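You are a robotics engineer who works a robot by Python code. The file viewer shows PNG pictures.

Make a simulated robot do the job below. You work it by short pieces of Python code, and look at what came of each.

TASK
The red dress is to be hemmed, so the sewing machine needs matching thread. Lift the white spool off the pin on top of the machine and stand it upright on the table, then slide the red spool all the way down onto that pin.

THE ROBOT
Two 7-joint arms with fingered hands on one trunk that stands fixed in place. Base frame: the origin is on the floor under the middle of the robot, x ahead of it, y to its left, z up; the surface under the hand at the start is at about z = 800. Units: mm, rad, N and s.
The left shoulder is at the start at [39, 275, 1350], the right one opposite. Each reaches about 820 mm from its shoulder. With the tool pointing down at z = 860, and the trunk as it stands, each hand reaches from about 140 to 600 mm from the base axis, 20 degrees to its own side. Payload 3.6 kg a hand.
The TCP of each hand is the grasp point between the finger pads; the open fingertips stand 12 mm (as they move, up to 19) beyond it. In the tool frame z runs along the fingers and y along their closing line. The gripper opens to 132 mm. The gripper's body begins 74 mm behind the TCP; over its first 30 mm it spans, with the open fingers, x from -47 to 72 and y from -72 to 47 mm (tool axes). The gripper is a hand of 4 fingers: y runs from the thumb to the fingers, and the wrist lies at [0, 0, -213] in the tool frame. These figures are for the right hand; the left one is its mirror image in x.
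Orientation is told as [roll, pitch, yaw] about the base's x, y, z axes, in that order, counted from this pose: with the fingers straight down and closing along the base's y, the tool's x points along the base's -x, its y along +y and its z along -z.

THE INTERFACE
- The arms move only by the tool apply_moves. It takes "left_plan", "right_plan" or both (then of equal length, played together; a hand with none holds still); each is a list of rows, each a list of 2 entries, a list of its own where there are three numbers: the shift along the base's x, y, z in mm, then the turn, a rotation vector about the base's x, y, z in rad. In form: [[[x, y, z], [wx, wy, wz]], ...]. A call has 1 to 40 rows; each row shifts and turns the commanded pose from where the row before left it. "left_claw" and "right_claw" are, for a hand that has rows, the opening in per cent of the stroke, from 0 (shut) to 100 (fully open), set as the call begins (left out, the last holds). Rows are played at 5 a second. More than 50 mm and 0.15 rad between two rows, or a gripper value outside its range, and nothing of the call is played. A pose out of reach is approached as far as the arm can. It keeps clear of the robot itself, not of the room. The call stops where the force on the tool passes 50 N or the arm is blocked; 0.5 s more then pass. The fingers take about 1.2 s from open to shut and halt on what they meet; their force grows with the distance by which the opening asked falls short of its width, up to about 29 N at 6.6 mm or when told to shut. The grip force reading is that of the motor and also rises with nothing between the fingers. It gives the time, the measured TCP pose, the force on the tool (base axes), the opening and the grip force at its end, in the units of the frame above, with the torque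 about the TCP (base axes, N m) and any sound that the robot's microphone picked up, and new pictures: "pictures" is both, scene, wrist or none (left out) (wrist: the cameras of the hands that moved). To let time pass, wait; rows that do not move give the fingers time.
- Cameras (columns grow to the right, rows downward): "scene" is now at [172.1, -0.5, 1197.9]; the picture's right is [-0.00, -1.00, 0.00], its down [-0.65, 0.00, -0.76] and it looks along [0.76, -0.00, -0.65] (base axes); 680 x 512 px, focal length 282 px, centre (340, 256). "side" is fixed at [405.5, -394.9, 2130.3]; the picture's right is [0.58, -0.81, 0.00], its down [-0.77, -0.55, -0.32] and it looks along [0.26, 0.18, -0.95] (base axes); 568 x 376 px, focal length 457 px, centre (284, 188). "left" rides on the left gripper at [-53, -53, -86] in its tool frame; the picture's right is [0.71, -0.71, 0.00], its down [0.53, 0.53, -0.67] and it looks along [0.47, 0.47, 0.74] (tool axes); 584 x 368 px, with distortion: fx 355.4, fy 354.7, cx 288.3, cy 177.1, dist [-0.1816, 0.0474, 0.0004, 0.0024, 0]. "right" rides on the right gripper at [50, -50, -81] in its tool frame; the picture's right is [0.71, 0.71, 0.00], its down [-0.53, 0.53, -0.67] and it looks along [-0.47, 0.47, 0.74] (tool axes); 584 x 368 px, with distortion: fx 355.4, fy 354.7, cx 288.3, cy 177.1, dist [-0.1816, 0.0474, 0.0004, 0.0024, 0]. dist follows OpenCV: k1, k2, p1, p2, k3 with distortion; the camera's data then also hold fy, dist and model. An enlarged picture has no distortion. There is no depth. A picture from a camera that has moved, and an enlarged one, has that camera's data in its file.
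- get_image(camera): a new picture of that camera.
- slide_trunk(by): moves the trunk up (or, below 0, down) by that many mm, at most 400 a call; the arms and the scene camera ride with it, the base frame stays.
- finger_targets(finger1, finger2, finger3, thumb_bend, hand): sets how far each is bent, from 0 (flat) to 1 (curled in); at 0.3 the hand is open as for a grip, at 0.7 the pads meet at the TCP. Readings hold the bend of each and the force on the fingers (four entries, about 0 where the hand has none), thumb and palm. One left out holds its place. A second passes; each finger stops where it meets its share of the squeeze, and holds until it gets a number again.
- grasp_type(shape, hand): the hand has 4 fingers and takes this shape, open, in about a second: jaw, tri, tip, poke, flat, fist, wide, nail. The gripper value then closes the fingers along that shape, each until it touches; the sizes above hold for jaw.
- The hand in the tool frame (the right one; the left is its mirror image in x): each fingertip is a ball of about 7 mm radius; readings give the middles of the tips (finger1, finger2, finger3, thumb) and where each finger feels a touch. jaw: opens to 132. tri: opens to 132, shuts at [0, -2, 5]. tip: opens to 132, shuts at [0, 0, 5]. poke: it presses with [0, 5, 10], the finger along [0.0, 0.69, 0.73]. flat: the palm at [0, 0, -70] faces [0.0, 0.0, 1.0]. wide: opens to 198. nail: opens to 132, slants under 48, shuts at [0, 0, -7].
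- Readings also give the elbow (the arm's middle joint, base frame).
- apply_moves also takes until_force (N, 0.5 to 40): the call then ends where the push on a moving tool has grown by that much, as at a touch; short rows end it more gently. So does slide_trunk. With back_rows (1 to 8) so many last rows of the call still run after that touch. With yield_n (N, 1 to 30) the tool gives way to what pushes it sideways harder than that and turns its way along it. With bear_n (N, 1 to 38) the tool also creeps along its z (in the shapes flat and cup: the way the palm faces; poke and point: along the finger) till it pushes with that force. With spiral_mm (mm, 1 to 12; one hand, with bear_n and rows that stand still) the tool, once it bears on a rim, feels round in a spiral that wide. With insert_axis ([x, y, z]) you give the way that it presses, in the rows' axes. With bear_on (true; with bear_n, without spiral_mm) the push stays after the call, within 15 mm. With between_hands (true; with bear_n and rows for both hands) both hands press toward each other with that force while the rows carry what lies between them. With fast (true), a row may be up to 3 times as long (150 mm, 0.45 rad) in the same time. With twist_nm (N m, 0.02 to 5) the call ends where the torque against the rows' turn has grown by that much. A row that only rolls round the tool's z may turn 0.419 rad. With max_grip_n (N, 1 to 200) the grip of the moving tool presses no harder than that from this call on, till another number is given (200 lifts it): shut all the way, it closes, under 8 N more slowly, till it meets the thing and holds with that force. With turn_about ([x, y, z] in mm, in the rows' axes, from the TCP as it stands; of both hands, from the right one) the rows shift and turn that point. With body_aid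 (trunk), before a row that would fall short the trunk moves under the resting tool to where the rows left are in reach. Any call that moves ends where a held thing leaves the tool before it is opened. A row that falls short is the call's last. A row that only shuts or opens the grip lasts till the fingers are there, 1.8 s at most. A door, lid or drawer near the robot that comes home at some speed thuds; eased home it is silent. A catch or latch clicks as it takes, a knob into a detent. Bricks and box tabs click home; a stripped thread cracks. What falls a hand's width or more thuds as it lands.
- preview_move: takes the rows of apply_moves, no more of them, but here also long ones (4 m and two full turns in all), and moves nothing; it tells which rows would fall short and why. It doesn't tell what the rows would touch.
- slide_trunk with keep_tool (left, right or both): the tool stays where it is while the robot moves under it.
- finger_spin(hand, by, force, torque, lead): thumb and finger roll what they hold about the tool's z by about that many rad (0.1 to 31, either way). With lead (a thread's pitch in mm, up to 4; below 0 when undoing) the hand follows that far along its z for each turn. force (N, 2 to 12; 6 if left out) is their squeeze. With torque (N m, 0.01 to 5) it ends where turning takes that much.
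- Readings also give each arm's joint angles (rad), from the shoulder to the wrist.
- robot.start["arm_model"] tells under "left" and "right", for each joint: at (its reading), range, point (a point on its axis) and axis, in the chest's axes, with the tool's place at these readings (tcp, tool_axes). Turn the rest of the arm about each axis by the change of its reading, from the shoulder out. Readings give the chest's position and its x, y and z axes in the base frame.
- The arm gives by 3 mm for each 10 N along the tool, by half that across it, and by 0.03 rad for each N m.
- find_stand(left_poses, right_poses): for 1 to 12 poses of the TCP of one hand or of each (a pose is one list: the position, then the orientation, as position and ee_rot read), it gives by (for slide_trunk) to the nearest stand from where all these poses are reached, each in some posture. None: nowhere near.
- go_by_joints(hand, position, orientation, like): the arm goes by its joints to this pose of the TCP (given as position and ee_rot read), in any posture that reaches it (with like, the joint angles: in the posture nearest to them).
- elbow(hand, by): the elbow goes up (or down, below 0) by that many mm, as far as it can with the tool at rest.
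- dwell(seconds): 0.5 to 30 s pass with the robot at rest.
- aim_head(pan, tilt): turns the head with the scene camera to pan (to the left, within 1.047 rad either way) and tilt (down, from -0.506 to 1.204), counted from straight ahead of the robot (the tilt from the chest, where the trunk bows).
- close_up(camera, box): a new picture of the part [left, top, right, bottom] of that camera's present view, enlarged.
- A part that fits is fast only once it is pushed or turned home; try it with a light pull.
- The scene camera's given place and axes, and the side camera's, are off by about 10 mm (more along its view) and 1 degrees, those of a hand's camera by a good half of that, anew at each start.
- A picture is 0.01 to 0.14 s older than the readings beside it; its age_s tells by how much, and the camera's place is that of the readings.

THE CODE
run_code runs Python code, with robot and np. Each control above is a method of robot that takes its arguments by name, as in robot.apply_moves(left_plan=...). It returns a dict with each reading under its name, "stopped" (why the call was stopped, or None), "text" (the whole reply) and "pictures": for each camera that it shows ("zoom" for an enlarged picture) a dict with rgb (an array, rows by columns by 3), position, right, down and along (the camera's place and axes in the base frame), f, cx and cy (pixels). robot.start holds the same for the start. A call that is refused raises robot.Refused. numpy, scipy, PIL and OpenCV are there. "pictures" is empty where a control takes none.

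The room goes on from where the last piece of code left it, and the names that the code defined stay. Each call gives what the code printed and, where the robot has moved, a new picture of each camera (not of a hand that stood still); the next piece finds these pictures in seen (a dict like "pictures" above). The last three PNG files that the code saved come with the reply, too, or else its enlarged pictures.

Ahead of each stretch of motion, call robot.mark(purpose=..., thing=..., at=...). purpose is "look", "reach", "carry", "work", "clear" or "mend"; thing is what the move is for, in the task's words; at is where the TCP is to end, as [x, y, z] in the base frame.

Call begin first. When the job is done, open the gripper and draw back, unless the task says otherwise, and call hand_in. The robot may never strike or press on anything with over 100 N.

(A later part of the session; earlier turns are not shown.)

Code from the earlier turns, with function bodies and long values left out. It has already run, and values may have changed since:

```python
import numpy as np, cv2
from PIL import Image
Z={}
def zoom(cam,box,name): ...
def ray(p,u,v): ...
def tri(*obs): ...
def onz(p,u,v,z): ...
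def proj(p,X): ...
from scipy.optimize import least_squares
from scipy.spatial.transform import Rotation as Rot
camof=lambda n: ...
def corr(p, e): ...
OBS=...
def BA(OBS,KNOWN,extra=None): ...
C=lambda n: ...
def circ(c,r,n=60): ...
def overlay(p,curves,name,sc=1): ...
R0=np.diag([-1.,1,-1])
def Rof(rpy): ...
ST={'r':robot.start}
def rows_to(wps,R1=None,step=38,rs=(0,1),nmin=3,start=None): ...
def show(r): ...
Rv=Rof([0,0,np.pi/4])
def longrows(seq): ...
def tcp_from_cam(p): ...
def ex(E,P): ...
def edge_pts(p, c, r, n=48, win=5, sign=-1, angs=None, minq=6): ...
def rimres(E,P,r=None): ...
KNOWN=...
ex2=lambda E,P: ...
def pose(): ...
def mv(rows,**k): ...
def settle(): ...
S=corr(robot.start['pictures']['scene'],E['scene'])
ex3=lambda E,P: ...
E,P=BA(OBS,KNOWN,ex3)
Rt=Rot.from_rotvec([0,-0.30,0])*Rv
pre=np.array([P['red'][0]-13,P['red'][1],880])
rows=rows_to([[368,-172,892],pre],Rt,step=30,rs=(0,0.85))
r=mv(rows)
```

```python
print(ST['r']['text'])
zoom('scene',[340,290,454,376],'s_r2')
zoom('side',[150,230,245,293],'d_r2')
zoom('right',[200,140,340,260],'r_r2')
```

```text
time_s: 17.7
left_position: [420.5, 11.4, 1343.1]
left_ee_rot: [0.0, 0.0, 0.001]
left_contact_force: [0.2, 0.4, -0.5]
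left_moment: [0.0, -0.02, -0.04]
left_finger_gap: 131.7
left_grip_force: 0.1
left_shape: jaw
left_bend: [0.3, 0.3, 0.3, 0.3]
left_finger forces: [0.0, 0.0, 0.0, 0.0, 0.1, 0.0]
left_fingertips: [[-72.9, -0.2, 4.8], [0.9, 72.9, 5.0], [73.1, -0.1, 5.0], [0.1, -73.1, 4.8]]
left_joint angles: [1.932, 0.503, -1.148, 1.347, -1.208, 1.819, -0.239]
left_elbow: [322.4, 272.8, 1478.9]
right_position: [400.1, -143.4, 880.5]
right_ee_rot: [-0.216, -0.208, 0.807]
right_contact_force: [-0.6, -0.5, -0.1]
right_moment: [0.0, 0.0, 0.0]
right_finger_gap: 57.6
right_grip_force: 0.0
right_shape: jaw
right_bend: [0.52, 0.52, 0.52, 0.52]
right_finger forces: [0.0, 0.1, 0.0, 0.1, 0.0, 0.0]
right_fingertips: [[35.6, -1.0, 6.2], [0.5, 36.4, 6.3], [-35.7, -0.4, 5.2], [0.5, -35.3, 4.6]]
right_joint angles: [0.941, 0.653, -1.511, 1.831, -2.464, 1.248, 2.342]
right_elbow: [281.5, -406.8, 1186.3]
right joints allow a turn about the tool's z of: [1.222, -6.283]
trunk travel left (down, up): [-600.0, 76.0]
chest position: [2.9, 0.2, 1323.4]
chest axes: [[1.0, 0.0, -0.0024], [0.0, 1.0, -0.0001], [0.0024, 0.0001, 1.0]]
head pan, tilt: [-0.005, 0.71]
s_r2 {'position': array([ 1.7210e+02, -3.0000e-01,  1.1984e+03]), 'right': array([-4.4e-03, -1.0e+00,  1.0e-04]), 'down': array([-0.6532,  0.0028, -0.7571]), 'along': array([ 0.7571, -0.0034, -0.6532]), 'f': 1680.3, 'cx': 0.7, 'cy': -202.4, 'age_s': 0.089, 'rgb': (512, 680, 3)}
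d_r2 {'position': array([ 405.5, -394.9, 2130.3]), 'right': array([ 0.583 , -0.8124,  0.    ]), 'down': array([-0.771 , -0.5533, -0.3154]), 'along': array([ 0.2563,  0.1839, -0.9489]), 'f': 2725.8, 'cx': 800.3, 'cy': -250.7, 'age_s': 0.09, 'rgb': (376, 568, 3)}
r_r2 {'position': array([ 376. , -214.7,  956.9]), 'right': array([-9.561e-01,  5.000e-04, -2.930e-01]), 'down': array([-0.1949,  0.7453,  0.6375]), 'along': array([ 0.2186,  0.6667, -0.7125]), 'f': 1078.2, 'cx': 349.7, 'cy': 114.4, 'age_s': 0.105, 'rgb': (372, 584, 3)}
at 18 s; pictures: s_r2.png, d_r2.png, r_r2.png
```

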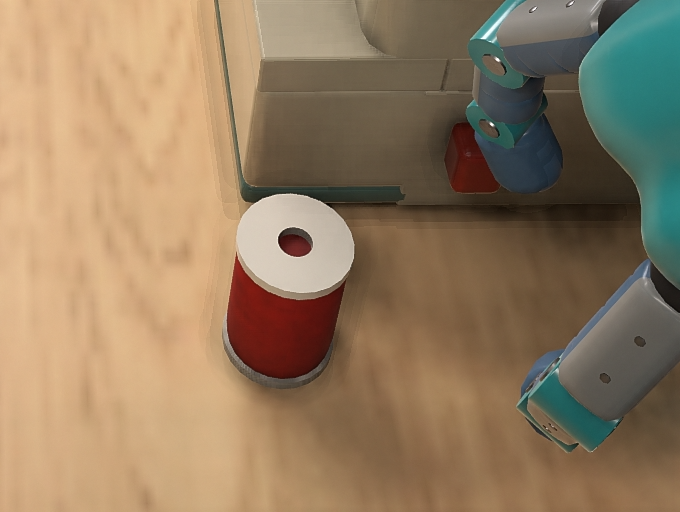

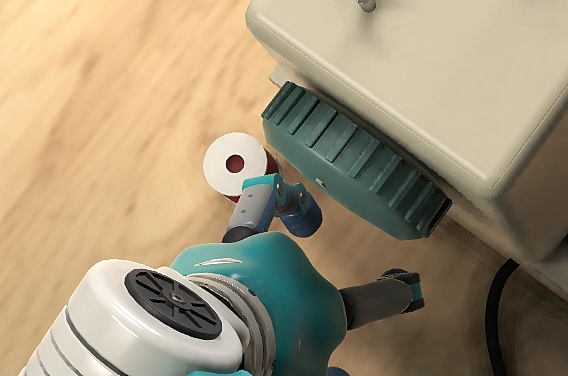

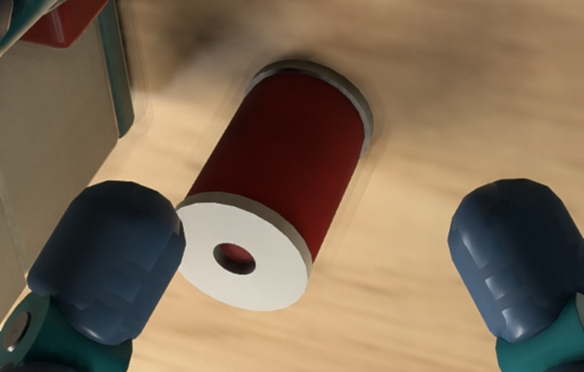

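```python
OBS['red2']=[('s_r2',295.5,241.5),('d_r2',235,164),('r_r2',234.5,259)]
OBS['white2']=[('s_r1',480,294),('r_t2',354,97)]
ex4=lambda E,P: ex3(E,P)+[(P['red2'][2]-P['red'][2])/0.3,(P['white2'][2]-P['red'][2])/0.7]
E,P=BA(OBS,KNOWN,ex4)
print([(im,(proj(C(im),P['red2'])-[u,v]).round(1).tolist()) for im,u,v in OBS['red2']])
print('wheel mark',tri((C('s_mach'),378,165),(C('d_red'),321,63),(C('r_red'),282,350))[0])
print('wheel edge',[onz(C('d_r2'),u,v,1010).round(0) for u,v in [(263,115),(275,150),(320,195),(400,238)]])
print('base',[onz(C('s_mach'),u,v,801.5).round(0) for u,v in [(87,466),(374,466)]])
print('top corner',onz(C('d_r2'),247,20,1075).round(0))
print('tips',[(ST['p']+ST['R'].as_matrix()@R0@np.array(t)).round(1) for t in ST['r']['right_fingertips']])
```

```text
cost 41.58904276538652
scene [ -9.3 -17.1  -4.3] [0.   0.01 0.26]
side [ 2.  -4.7 -3.1] [-0.7   0.72  0.65]
right [  4.5  -2.6 -22.6] [-0.35 -0.35 -0.41]
left [ 3.3 -2.3  1.4] [0.2  0.24 0.12]
white [ 571.7 -170.2 1125.1] [0.5 0.4 0.4]
bob [ 506.6 -130.5 1093.1] [0.6 0.5 0.5]
red [ 414.1 -144.1  846. ] [0.6 0.8 0.7]
purple [ 340.9 -110.8  846.7] [0.6 1.  0.7]
knot [337.9 102.2 800.3] [1.2 1.6 2.5]
corner [273.1 141.8 800.6] [1.1 1.8 2.5]
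guide [ 687.5 -170.3 1081.7] [0.9 0.7 0.7]
felt [ 571.6 -170.5 1079.8] [0.6 0.5 0.4]
red2 [431.  -67.7 845.6] [0.7 0.9 0.7]
white2 [ 345.  -212.5  846.8] [0.6 0.8 0.8]
[('s_r2', [1.5, 2.8]), ('d_r2', [0.4, 1.1]), ('r_r2', [-3.1, 2.6])]
wheel mark [ 441.2 -150.2 1041.8]
wheel edge [array([ 451., -106., 1010.]), array([ 442., -119., 1010.]), array([ 438., -146., 1010.]), array([ 443., -183., 1010.])]
base [array([476., -64., 802.]), array([ 474., -240.,  802.])]
top corner [ 475.  -94. 1075.]
tips [array([ 378.4, -169.1,  865.8]), array([ 376.9, -117.8,  865.1]), array([ 425.9, -118.2,  881.3]), array([ 424.8, -168.5,  881.7])]
at 18 s; pictures: none, as the robot has not moved
```

```python
ST['p']=np.array([400.2,-143.2,879.6]);ST['R']=Rt
robot.mark(purpose='reach',thing='red spool',at=[429.5,-67.7,834])
rows=rows_to([[408,-102,882],[420,-67.7,874]],None,step=26)
print(len(rows))
r=mv(rows,right_claw=41);show(r)
Z['r_5']=settle()
zoom('right',[130,30,430,300],'r_r3')
zoom('scene',[320,270,480,390],'s_r3')
overlay(C('r_r3'),[circ(P['red2'],14.75),circ(P['red2'],4.2),circ(P['red2']-[0,0,44.5],14.75)],'o1.png',2)
overlay(C('s_r3'),[circ(P['red2'],14.75),circ(P['red2'],4.2),circ(P['red2']-[0,0,44.5],14.75)],'o2.png',1)
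```

```text
6
stopped None
time_s 19.2
right_position [420.1, -68.0, 874.3]
right_ee_rot [-0.214, -0.208, 0.805]
right_contact_force [0.1, -0.2, 0.8]
right_moment [-0.01, -0.02, 0.01]
right_finger_gap 54.6
right_grip_force 0.0
right_finger forces [0.0, 0.0, 0.0, 0.1, 0.0, 0.1]
right_fingertips [[32.7, -0.1, 4.3], [-0.3, 34.0, 4.9], [-34.4, -0.2, 4.6], [0.1, -33.1, 5.2]]
right_joint angles [0.993, 0.412, -1.492, 1.599, -2.423, 1.272, 2.328]
right_elbow [299.8, -333.9, 1173.0]
settled [419.  -66.8 872.9] [-0.2161 -0.2066  0.8083]
r_r3 {'position': array([ 395. , -138.3,  951. ]), 'right': array([-0.9561, -0.    , -0.2931]), 'down': array([-0.1954,  0.7453,  0.6375]), 'along': array([ 0.2185,  0.6667, -0.7126]), 'f': 455.9, 'cx': 305.1, 'cy': 203.8, 'age_s': 0.076, 'rgb': (372, 584, 3)}
s_r3 {'position': array([ 1.7210e+02, -3.0000e-01,  1.1985e+03]), 'right': array([-4.4e-03, -1.0e+00,  1.0e-04]), 'down': array([-0.6532,  0.0028, -0.7571]), 'along': array([ 0.7571, -0.0034, -0.6532]), 'f': 1199.5, 'cx': 85.0, 'cy': -58.5, 'age_s': 0.093, 'rgb': (512, 680, 3)}
at 19 s; pictures: scene, right, side, s_r3.png, o1.png, o2.png
```

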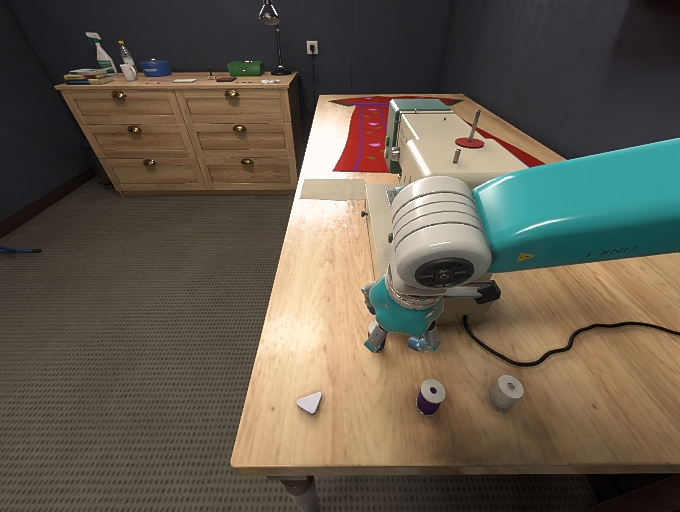

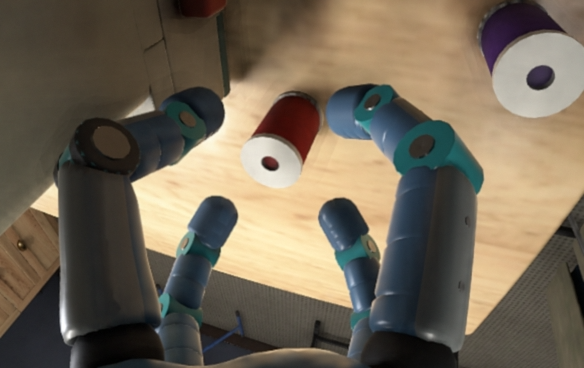

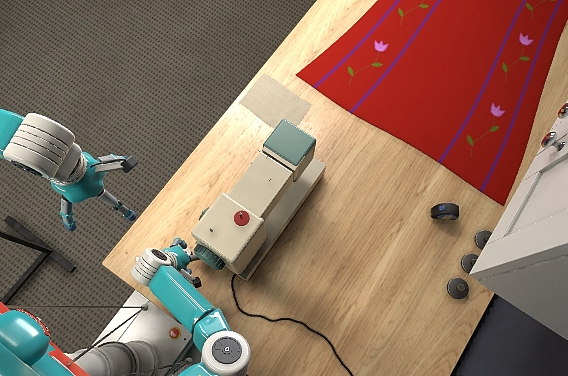

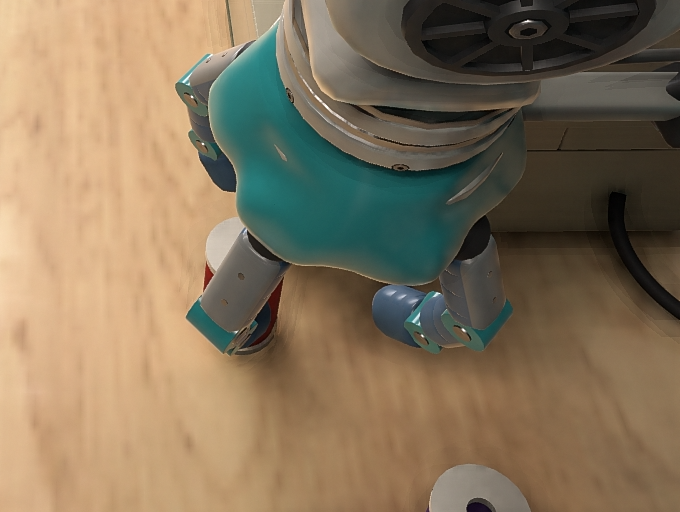

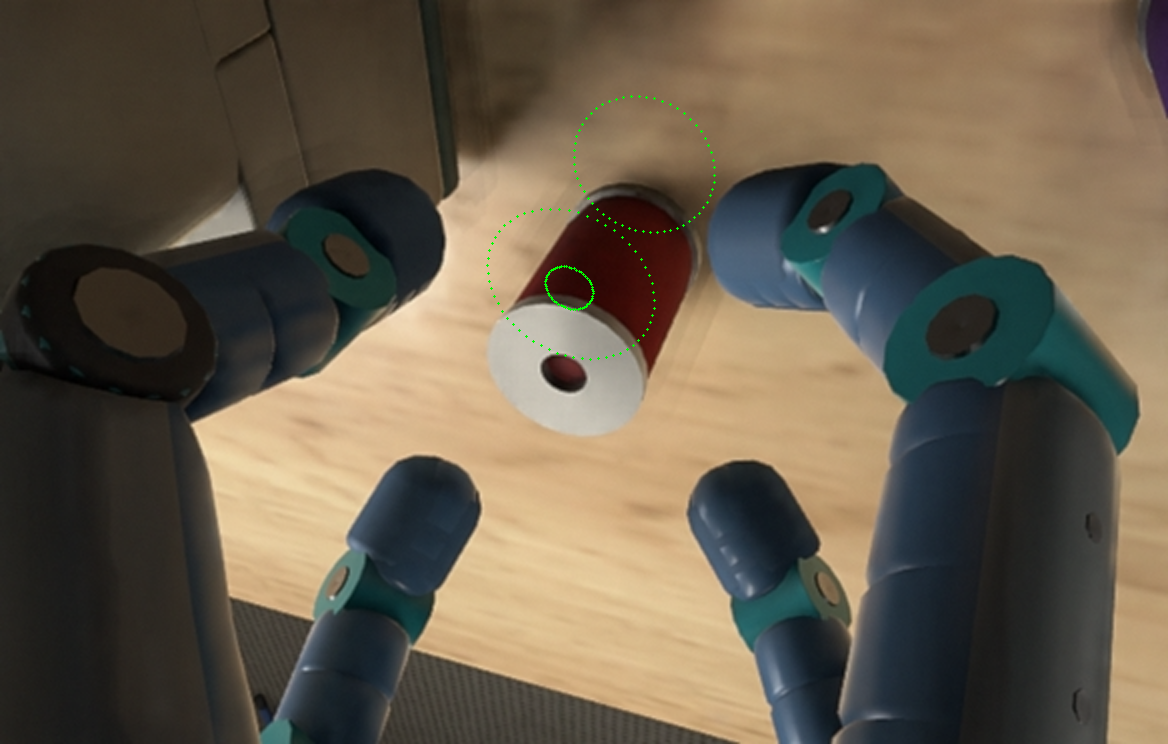

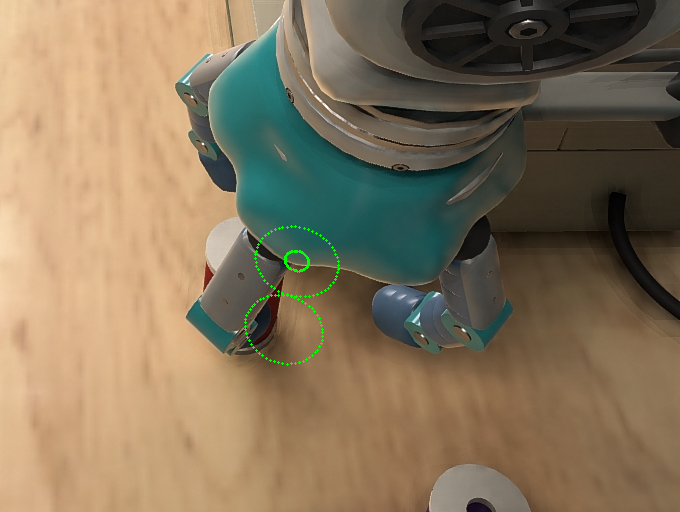

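```python
import time
def redtop(p,guess):
    pts=edge_pts(p,guess,14.75,win=7,minq=4)
    X=np.array([onz(p,u,v,guess[2]) for u,v in pts])[:,:2]
    s=least_squares(lambda c:np.linalg.norm(X-c[:2],axis=1)-c[2],[guess[0],guess[1],14.75],loss='soft_l1',f_scale=0.2)
    return s.x.round(2),len(pts)
g=onz(C('r_r3'),282,186,846);print(g,redtop(C('r_r3'),g))
for i in range(2):
    time.sleep(1.5)
    rr=robot.close_up(camera='right',box=[200,70,360,210]);Z['r_r4']=rr['pictures']['zoom']
    print(rr['text'],redtop(C('r_r4'),g))
Image.fromarray(Z['r_r4']['rgb']).save('r_r4.png')
zoom('side',[140,220,235,283],'d_r4')
```

```text
[432.32218018 -49.38210261 846.        ] (array([432.38, -48.97,  15.08]), 36)
2.58 times; it has an f, cx and cy of its own (array([432.46, -48.94,  15.03]), 40)
2.58 times; it has an f, cx and cy of its own (array([432.45, -48.93,  15.04]), 39)
d_r4 {'position': array([ 405.5, -394.9, 2130.3]), 'right': array([ 0.583 , -0.8124,  0.    ]), 'down': array([-0.771 , -0.5533, -0.3154]), 'along': array([ 0.2563,  0.1839, -0.9489]), 'f': 2725.8, 'cx': 859.9, 'cy': -191.0, 'age_s': 0.095, 'rgb': (376, 568, 3)}
at 19 s; pictures: r_r4.png, d_r4.png
```

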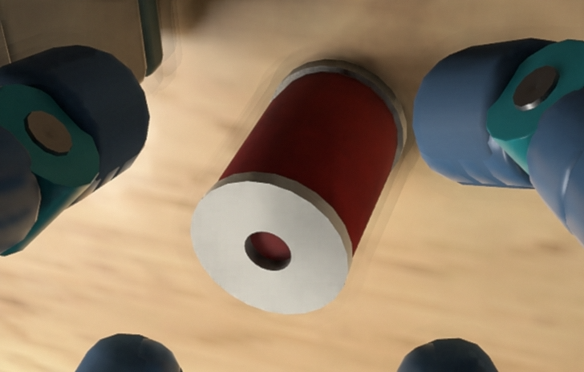

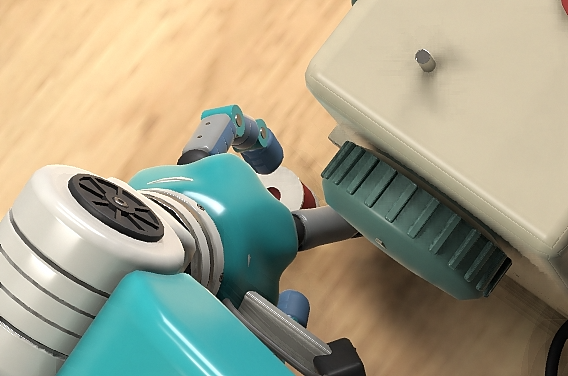

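```python
print(tri((C('r_r4'),268,251),(C('d_r4'),273,195)))
def circ3(p,guess,rad=14.75,win=6,minq=4):
    pts=edge_pts(p,guess,rad,n=72,win=win,minq=minq)
    def f(c):
        X=np.array([onz(p,u,v,c[2]) for u,v in pts])[:,:2]
        return np.linalg.norm(X-c[:2],axis=1)-rad
    s=least_squares(f,guess,loss='soft_l1',f_scale=0.15)
    return s.x,len(pts)
for nm,g in [('r_w2',P['white']),('r_w3',P['white']),('r_w4',onz(C('r_w4'),286,232,1126)),('r_r4',np.array([432.45,-48.93,846]))]:
    c,n=circ3(C(nm),g);tp,Rm=tcp_from_cam(Z[nm])
    print(nm,c.round(1),n,'rel. TCP',(c-tp).round(1),'tool',(Rm.T@(c-tp)).round(1))
```

```text
(array([434.5, -49.1, 844.8]), [array([ 1.7, -1. , -0.2]), array([-1.7,  1. ,  0.2])])
r_w2 [ 571.6 -172.8 1130.1] 43 rel. TCP [ -0.6  -9.7 -16.9] tool [ 7.3 -6.4 16.9]
r_w3 [ 570.9 -172.5 1128.9] 39 rel. TCP [ 0.3 -3.  15. ] tool [  1.9  -2.4 -15. ]
r_w4 [ 571.5 -172.8 1128.6] 56 rel. TCP [ 1.1 -3.8 14.4] tool [  1.9  -3.4 -14.4]
r_r4 [431.6 -50.9 848.2] 59 rel. TCP [ 12.6  15.9 -24.7] tool [-14.7   7.9  27.3]
at 19 s; pictures: none, as the robot has not moved
```

```python
ST['p']=np.array([419.5,-67.4,873.6]);ST['R']=Rt;p0=ST['p'].copy()
robot.mark(purpose='reach',thing='red spool',at=[431.3,-48.5,833.8])
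rows=rows_to([p0+[4,16,-4],p0+[8.5,18.9,-18],p0+[11.8,18.9,-39.8]],None,step=13)
print(len(rows))
r=mv(rows);show(r)
Z['r_6']=settle()
zoom('right',[130,30,430,300],'r_r5')
zoom('scene',[320,270,480,390],'s_r5')
c,n=circ3(C('r_r5'),np.array([432,-51,848.5]),win=9);tp,Rm=tcp_from_cam(Z['r_r5'])
print(c.round(1),n,'rel. TCP, bias removed',(c-tp-[-0.7,-3,2.9]).round(1))
```

```text
7
stopped None
time_s 21.0
right_position [433.4, -49.6, 834.3]
right_ee_rot [-0.214, -0.209, 0.807]
right_contact_force [0.0, -0.8, 0.9]
right_moment [-0.01, 0.0, 0.05]
right_finger_gap 54.6
right_grip_force 0.0
right_finger forces [0.0, 0.0, 0.1, 0.0, 0.0, 0.0]
right_fingertips [[32.7, -0.1, 4.3], [-0.3, 34.0, 4.9], [-34.4, -0.2, 4.6], [0.1, -33.1, 5.2]]
right_joint angles [0.956, 0.295, -1.508, 1.379, -2.447, 1.178, 2.272]
right_elbow [288.8, -303.7, 1153.3]
settled [432.  -48.2 833.4] [-0.2163 -0.2092  0.8098]
r_r5 {'position': array([ 408. , -119.9,  911.3]), 'right': array([-9.555e-01, -9.000e-04, -2.949e-01]), 'down': array([-0.1977,  0.7439,  0.6384]), 'along': array([ 0.2188,  0.6683, -0.711 ]), 'f': 455.9, 'cx': 305.1, 'cy': 203.8, 'age_s': 0.081, 'rgb': (372, 584, 3)}
s_r5 {'position': array([ 1.7210e+02, -4.0000e-01,  1.1985e+03]), 'right': array([-0.0044, -1.    ,  0.    ]), 'down': array([-0.6532,  0.0028, -0.7572]), 'along': array([ 0.7572, -0.0034, -0.6532]), 'f': 1199.5, 'cx': 85.0, 'cy': -58.5, 'age_s': 0.098, 'rgb': (512, 680, 3)}
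[431.9 -53.  848.6] 36 rel. TCP, bias removed [ 0.6 -1.8 12.3]
at 21 s; pictures: scene, right, side, r_r5.png, s_r5.png
```

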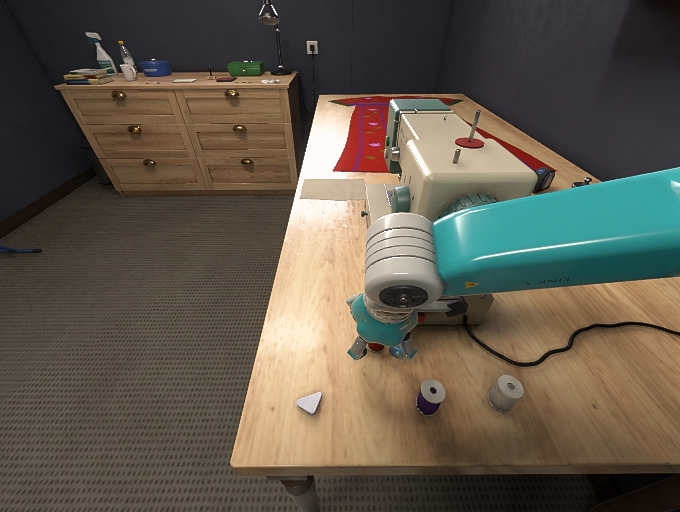

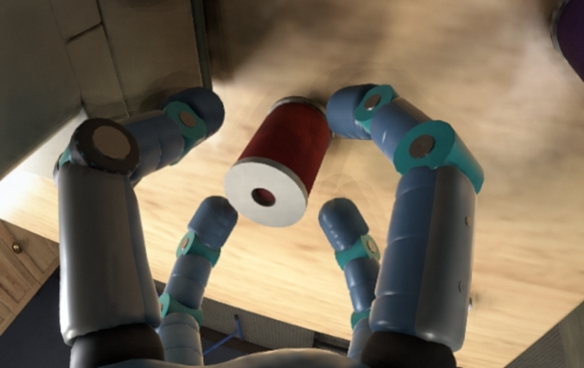

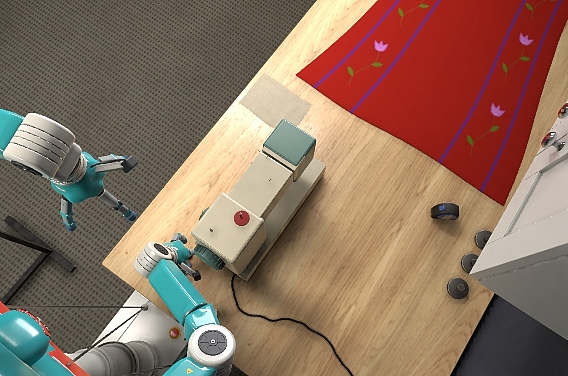

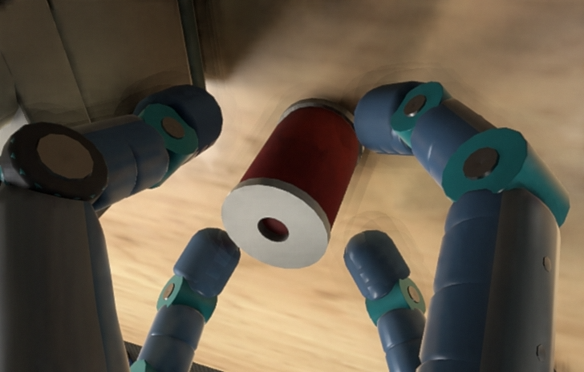

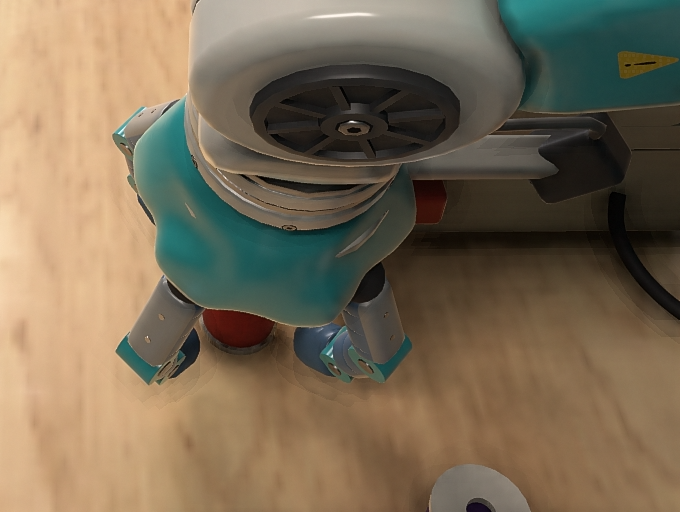

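```python
robot.mark(purpose='reach',thing='red spool',at=[431.5,-49.8,833.8])
r=mv([[[-0.7,-1.2,0],[0,0,0]],[[0,0,0],[0,0,0]]],right_claw=0,max_grip_n=10);show(r);print(r.get('right_touch'))
Z['r_7']=settle()
zoom('right',[130,30,430,300],'r_r6')
zoom('scene',[320,290,440,380],'s_r6')
```

```text
stopped None
time_s 21.9
right_position [432.4, -49.6, 833.3]
right_ee_rot [-0.214, -0.209, 0.807]
right_contact_force [0.1, 0.2, 0.4]
right_moment [0.02, 0.04, 0.01]
right_finger_gap 36.6
right_grip_force 0.1
right_finger forces [0.0, 0.1, 0.1, 0.0, 0.1, 0.0]
right_fingertips [[26.0, 0.1, 4.7], [-0.6, 26.8, 4.3], [-24.2, 0.3, 5.0], [0.9, -23.0, 5.8]]
right_joint angles [0.955, 0.297, -1.508, 1.381, -2.449, 1.176, 2.274]
right_elbow [293.9, -304.6, 1151.2]
None
settled [432.9 -48.  833.1] [-0.2183 -0.2074  0.8098]
r_r6 {'position': array([ 408.8, -119.5,  911.2]), 'right': array([-0.9555, -0.0012, -0.2951]), 'down': array([-0.1975,  0.7457,  0.6363]), 'along': array([ 0.2193,  0.6663, -0.7127]), 'f': 455.9, 'cx': 305.1, 'cy': 203.8, 'age_s': 0.1, 'rgb': (372, 584, 3)}
s_r6 {'position': array([ 1.7210e+02, -4.0000e-01,  1.1985e+03]), 'right': array([-0.0044, -1.    ,  0.    ]), 'down': array([-0.6532,  0.0029, -0.7572]), 'along': array([ 0.7572, -0.0033, -0.6532]), 'f': 1599.3, 'cx': 113.3, 'cy': -191.7, 'age_s': 0.085, 'rgb': (512, 680, 3)}
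at 22 s; pictures: scene, right, side, r_r6.png, s_r6.png
```

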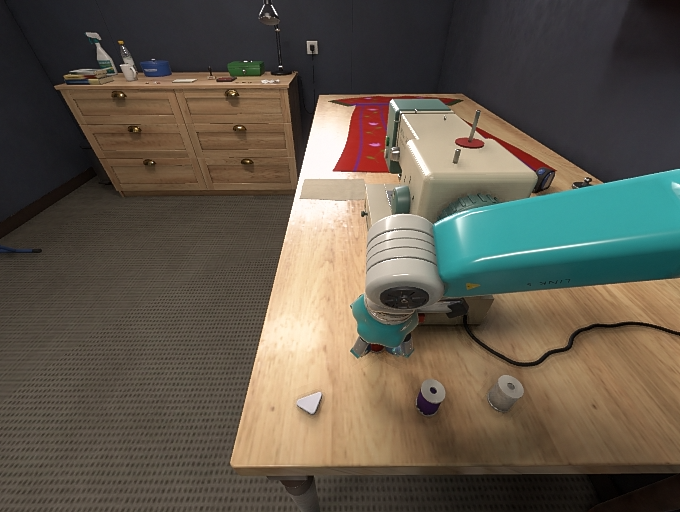

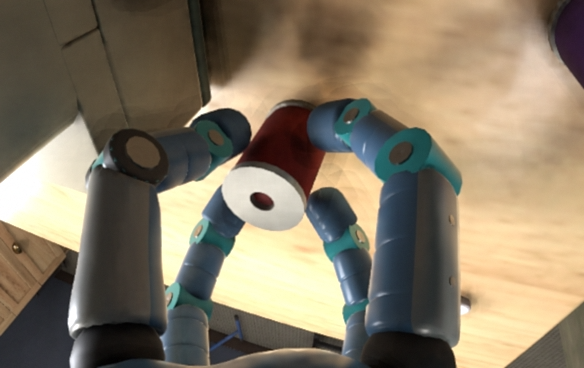

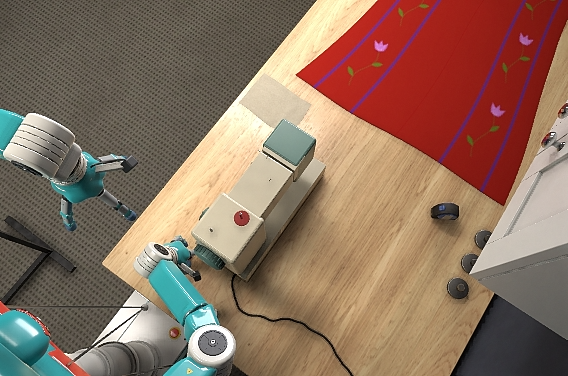

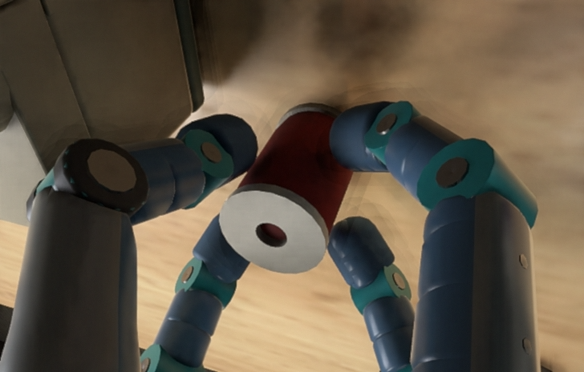

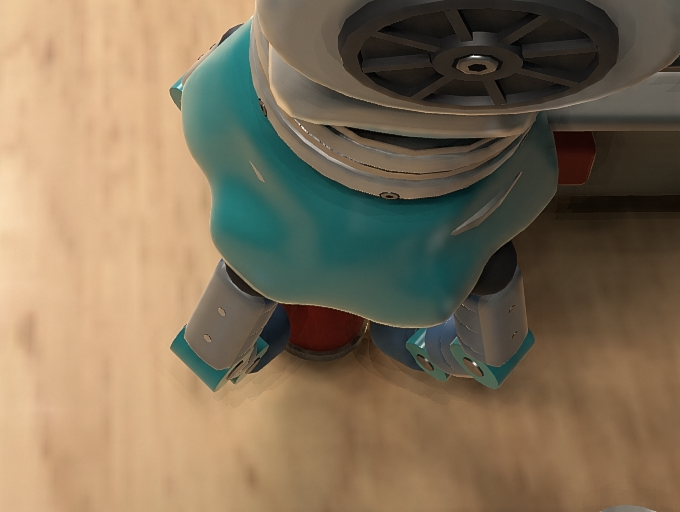

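```python
r=mv([[[0,0,0],[0,0,0]]]*5,right_claw=0,max_grip_n=10);show(r);print(r.get('right_touch'))
Z['r_7']=settle()
zoom('right',[130,30,430,300],'r_r6')
zoom('scene',[320,290,440,380],'s_r6')
```

```text
stopped None
time_s 23.2
right_position [432.2, -49.7, 833.6]
right_ee_rot [-0.214, -0.209, 0.807]
right_contact_force [-0.1, 0.0, 0.7]
right_moment [0.02, 0.04, -0.01]
right_finger_gap 24.2
right_grip_force 6.9
right_finger forces [6.1, 6.0, 6.3, 0.0, 6.2, 0.0]
right_fingertips [[21.1, 0.3, 5.0], [-0.5, 22.9, 5.0], [-17.8, 0.1, 5.1], [0.7, -16.4, 4.4]]
right_joint angles [0.955, 0.297, -1.508, 1.382, -2.449, 1.178, 2.274]
right_elbow [293.9, -304.6, 1151.2]
[[15.9, 0.9, 5.6], [1.1, 17.5, 4.8], [-13.2, 0.0, 3.7], [1.4, -12.2, 4.5]]
settled [432.7 -48.1 833.4] [-0.2182 -0.2071  0.8096]
r_r6 {'position': array([ 408.6, -119.6,  911.5]), 'right': array([-0.9556, -0.0011, -0.2948]), 'down': array([-0.1972,  0.7458,  0.6363]), 'along': array([ 0.2192,  0.6662, -0.7128]), 'f': 455.9, 'cx': 305.1, 'cy': 203.8, 'age_s': 0.087, 'rgb': (372, 584, 3)}
s_r6 {'position': array([ 1.7210e+02, -4.0000e-01,  1.1985e+03]), 'right': array([-0.0044, -1.    ,  0.    ]), 'down': array([-0.6532,  0.0029, -0.7572]), 'along': array([ 0.7572, -0.0033, -0.6532]), 'f': 1599.3, 'cx': 113.3, 'cy': -191.7, 'age_s': 0.104, 'rgb': (512, 680, 3)}
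at 23 s; pictures: scene, right, side, r_r6.png, s_r6.png
```

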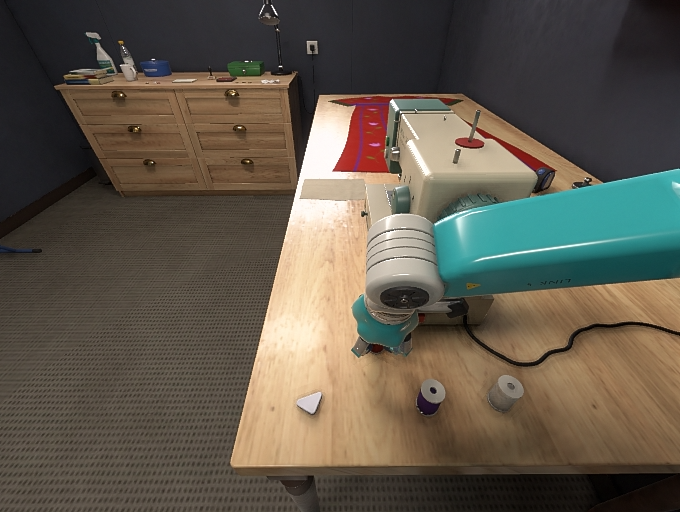

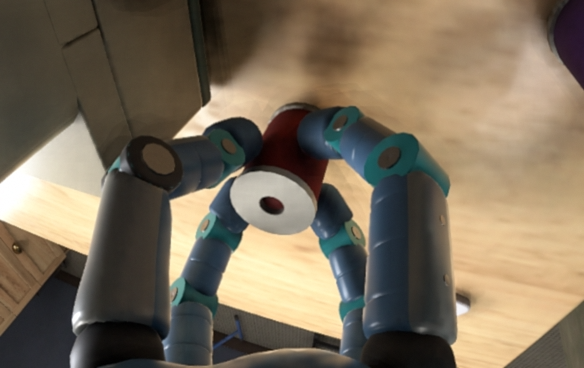

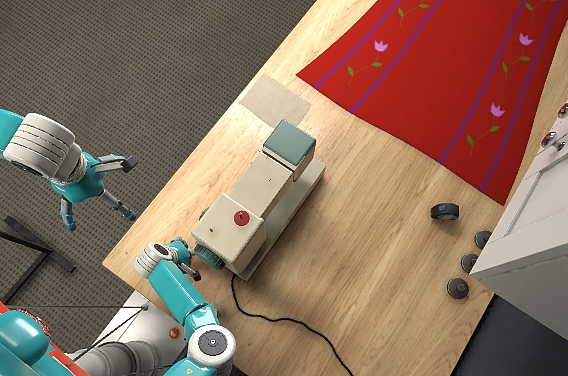

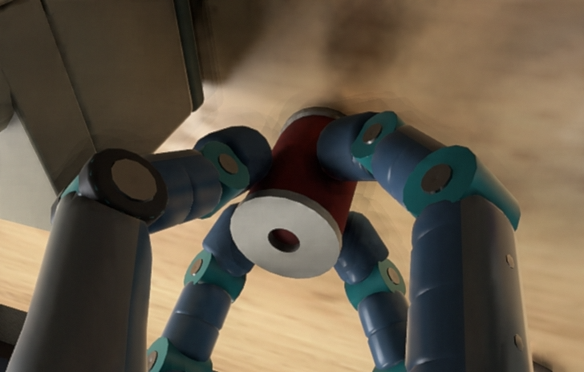

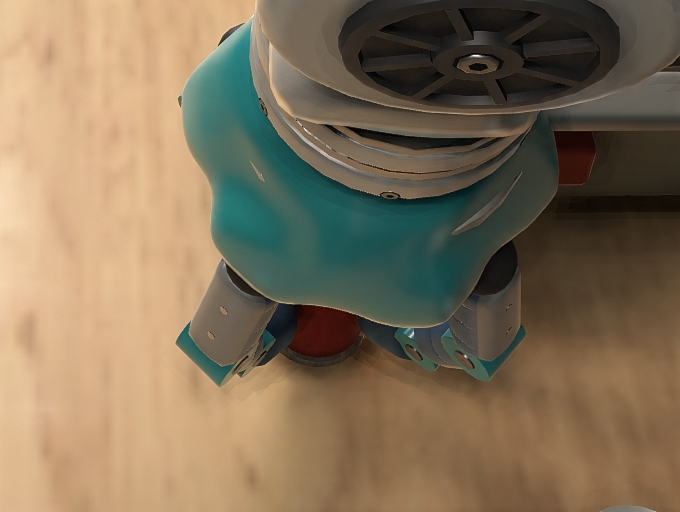

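```python
ST['p']=np.array([432.2,-49.0,833.5]);ST['R']=Rt
robot.mark(purpose='carry',thing='red spool',at=[572,-171.2,1165])
rows=rows_to([[426,-50,865],[392,-80,970],[385,-130,1085],[425,-170,1163],[500,-178,1180],[555,-173,1175],[572,-171.2,1165]],None,step=42)
print(len(rows),robot.preview_move(right_plan=rows)['text'])
r=mv(rows);show(r);print(r.get('right_touch'))
Z['r_8']=settle()
zoom('right',[190,30,390,250],'r_i1')
zoom('scene',[420,45,560,165],'s_i1')
zoom('side',[195,185,290,248],'d_i1')
```

```text
15 every row is in reach
right fingertips at the last pose, as now bent (base frame): [[560.0, -187.0, 1157.0], [558.0, -156.0, 1156.0], [586.0, -160.0, 1165.0], [584.0, -184.0, 1164.0]]
stopped None
time_s 26.7
right_position [571.4, -173.3, 1166.7]
right_ee_rot [-0.214, -0.208, 0.807]
right_contact_force [-0.6, -0.6, -0.5]
right_moment [-0.01, -0.02, -0.04]
right_finger_gap 25.2
right_grip_force 7.4
right_finger forces [5.8, 6.7, 5.4, 0.0, 5.5, 0.1]
right_fingertips [[21.1, 0.3, 5.0], [-0.5, 22.9, 5.0], [-17.8, 0.1, 5.1], [0.7, -16.4, 4.4]]
right_joint angles [1.393, 0.754, -1.096, 1.491, -1.857, 1.532, 1.777]
right_elbow [331.0, -399.6, 1336.0]
[[16.1, 0.6, 4.5], [0.9, 18.3, 5.1], [-13.9, 0.7, 3.5], [0.8, -11.7, 3.9]]
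settled [ 572.2 -171.6 1166. ] [-0.2175 -0.207   0.8095]
r_i1 {'position': array([ 548.2, -243.1, 1244.1]), 'right': array([-0.9557, -0.0011, -0.2942]), 'down': array([-0.1969,  0.7455,  0.6367]), 'along': array([ 0.2187,  0.6664, -0.7127]), 'f': 576.1, 'cx': 289.6, 'cy': 250.9, 'age_s': 0.08, 'rgb': (372, 584, 3)}
s_i1 {'position': array([ 1.7220e+02, -4.0000e-01,  1.1984e+03]), 'right': array([-0.0044, -1.    ,  0.    ]), 'down': array([-0.6532,  0.0029, -0.7571]), 'along': array([ 0.7571, -0.0033, -0.6532]), 'f': 1204.2, 'cx': -300.0, 'cy': 900.3, 'age_s': 0.098, 'rgb': (512, 680, 3)}
d_i1 {'position': array([ 405.5, -394.9, 2130.3]), 'right': array([ 0.583 , -0.8124,  0.    ]), 'down': array([-0.771 , -0.5533, -0.3154]), 'along': array([ 0.2563,  0.1839, -0.9489]), 'f': 2725.8, 'cx': 531.7, 'cy': 17.9, 'age_s': 0.099, 'rgb': (376, 568, 3)}
at 27 s; pictures: scene, right, side, r_i1.png, s_i1.png, d_i1.png
```

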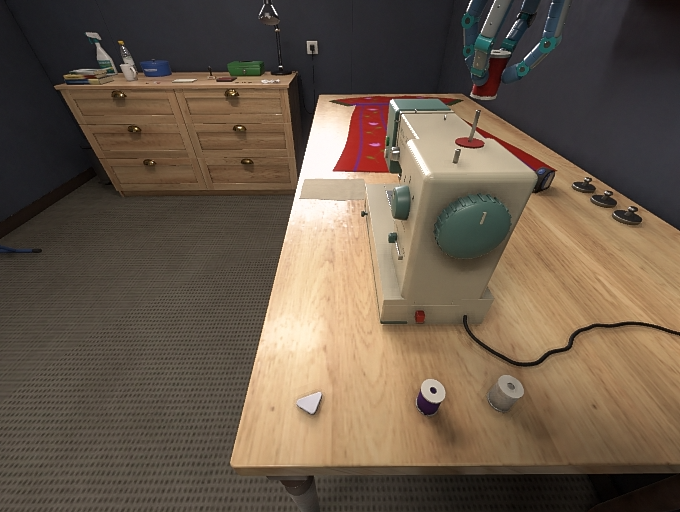

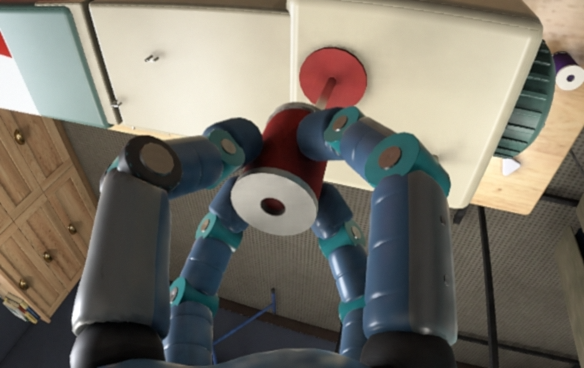

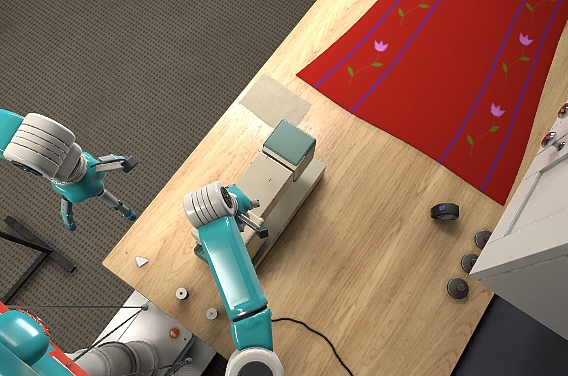

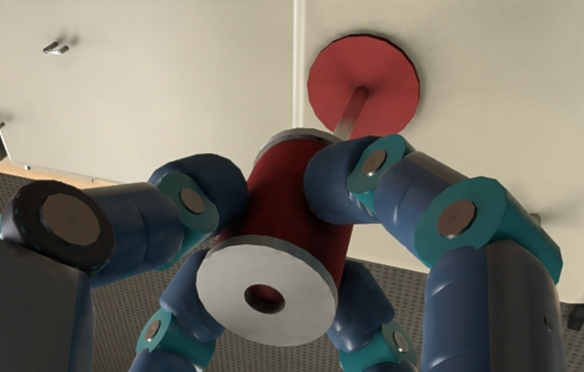

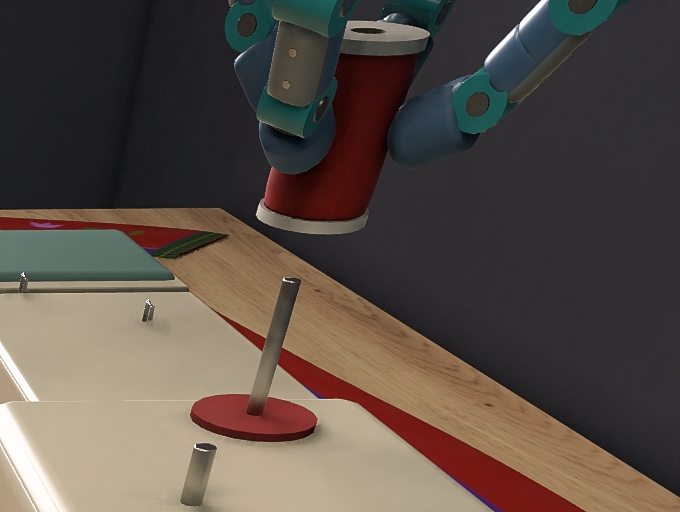

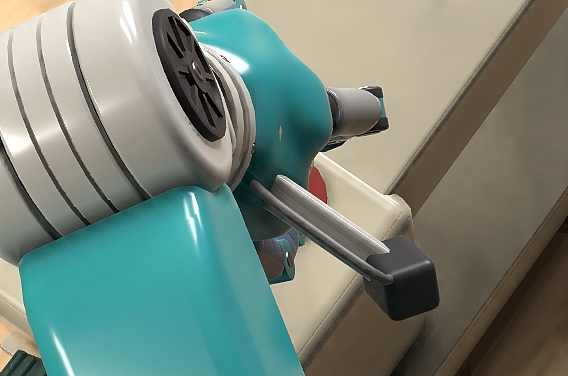

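```python
zoom('right',[225,35,385,137],'r_i2')
zoom('right',[205,150,345,245],'r_i3')
zoom('scene',[432,42,545,156],'s_i2')
p=robot.close_up(camera='scene',box=[430,70,543,155])['pictures']['zoom'];Z['s_i3']=p
p=robot.close_up(camera='scene',box=[430,35,543,120])['pictures']['zoom'];Z['s_i4']=p
Image.fromarray(np.vstack([Z['s_i4']['rgb'][:210],Z['s_i3']['rgb']])).resize((1360,1444),Image.BICUBIC).save('s_big.png')
for k in ['s_i3','s_i4']: print(k,Z[k]['f'],Z[k]['cx'],Z[k]['cy'])
Image.fromarray(Z['r_i2']['rgb']).resize((1168,744),Image.BICUBIC).save('r_big.png')
Image.fromarray(Z['r_i3']['rgb']).resize((1168,744),Image.BICUBIC).save('r_big2.png')
```

```text
r_i2 {'position': array([ 548.2, -243.1, 1244.1]), 'right': array([-0.9557, -0.0011, -0.2942]), 'down': array([-0.1969,  0.7455,  0.6367]), 'along': array([ 0.2187,  0.6664, -0.7127]), 'f': 1219.9, 'cx': 232.2, 'cy': 510.5, 'age_s': 0.08, 'rgb': (372, 584, 3)}
r_i3 {'position': array([ 548.2, -243.1, 1244.1]), 'right': array([-0.9557, -0.0011, -0.2942]), 'down': array([-0.1969,  0.7455,  0.6367]), 'along': array([ 0.2187,  0.6664, -0.7127]), 'f': 1367.3, 'cx': 345.1, 'cy': 105.8, 'age_s': 0.08, 'rgb': (372, 584, 3)}
s_i2 {'position': array([ 1.7220e+02, -4.0000e-01,  1.1984e+03]), 'right': array([-0.0044, -1.    ,  0.    ]), 'down': array([-0.6532,  0.0029, -0.7571]), 'along': array([ 0.7571, -0.0033, -0.6532]), 'f': 1267.6, 'cx': -326.9, 'cy': 961.1, 'age_s': 0.098, 'rgb': (512, 680, 3)}
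s_i3 1698.4 -541.6 1119.5
s_i4 1698.4 -541.6 1330.2
at 27 s; pictures: s_big.png, r_big.png, r_big2.png
```

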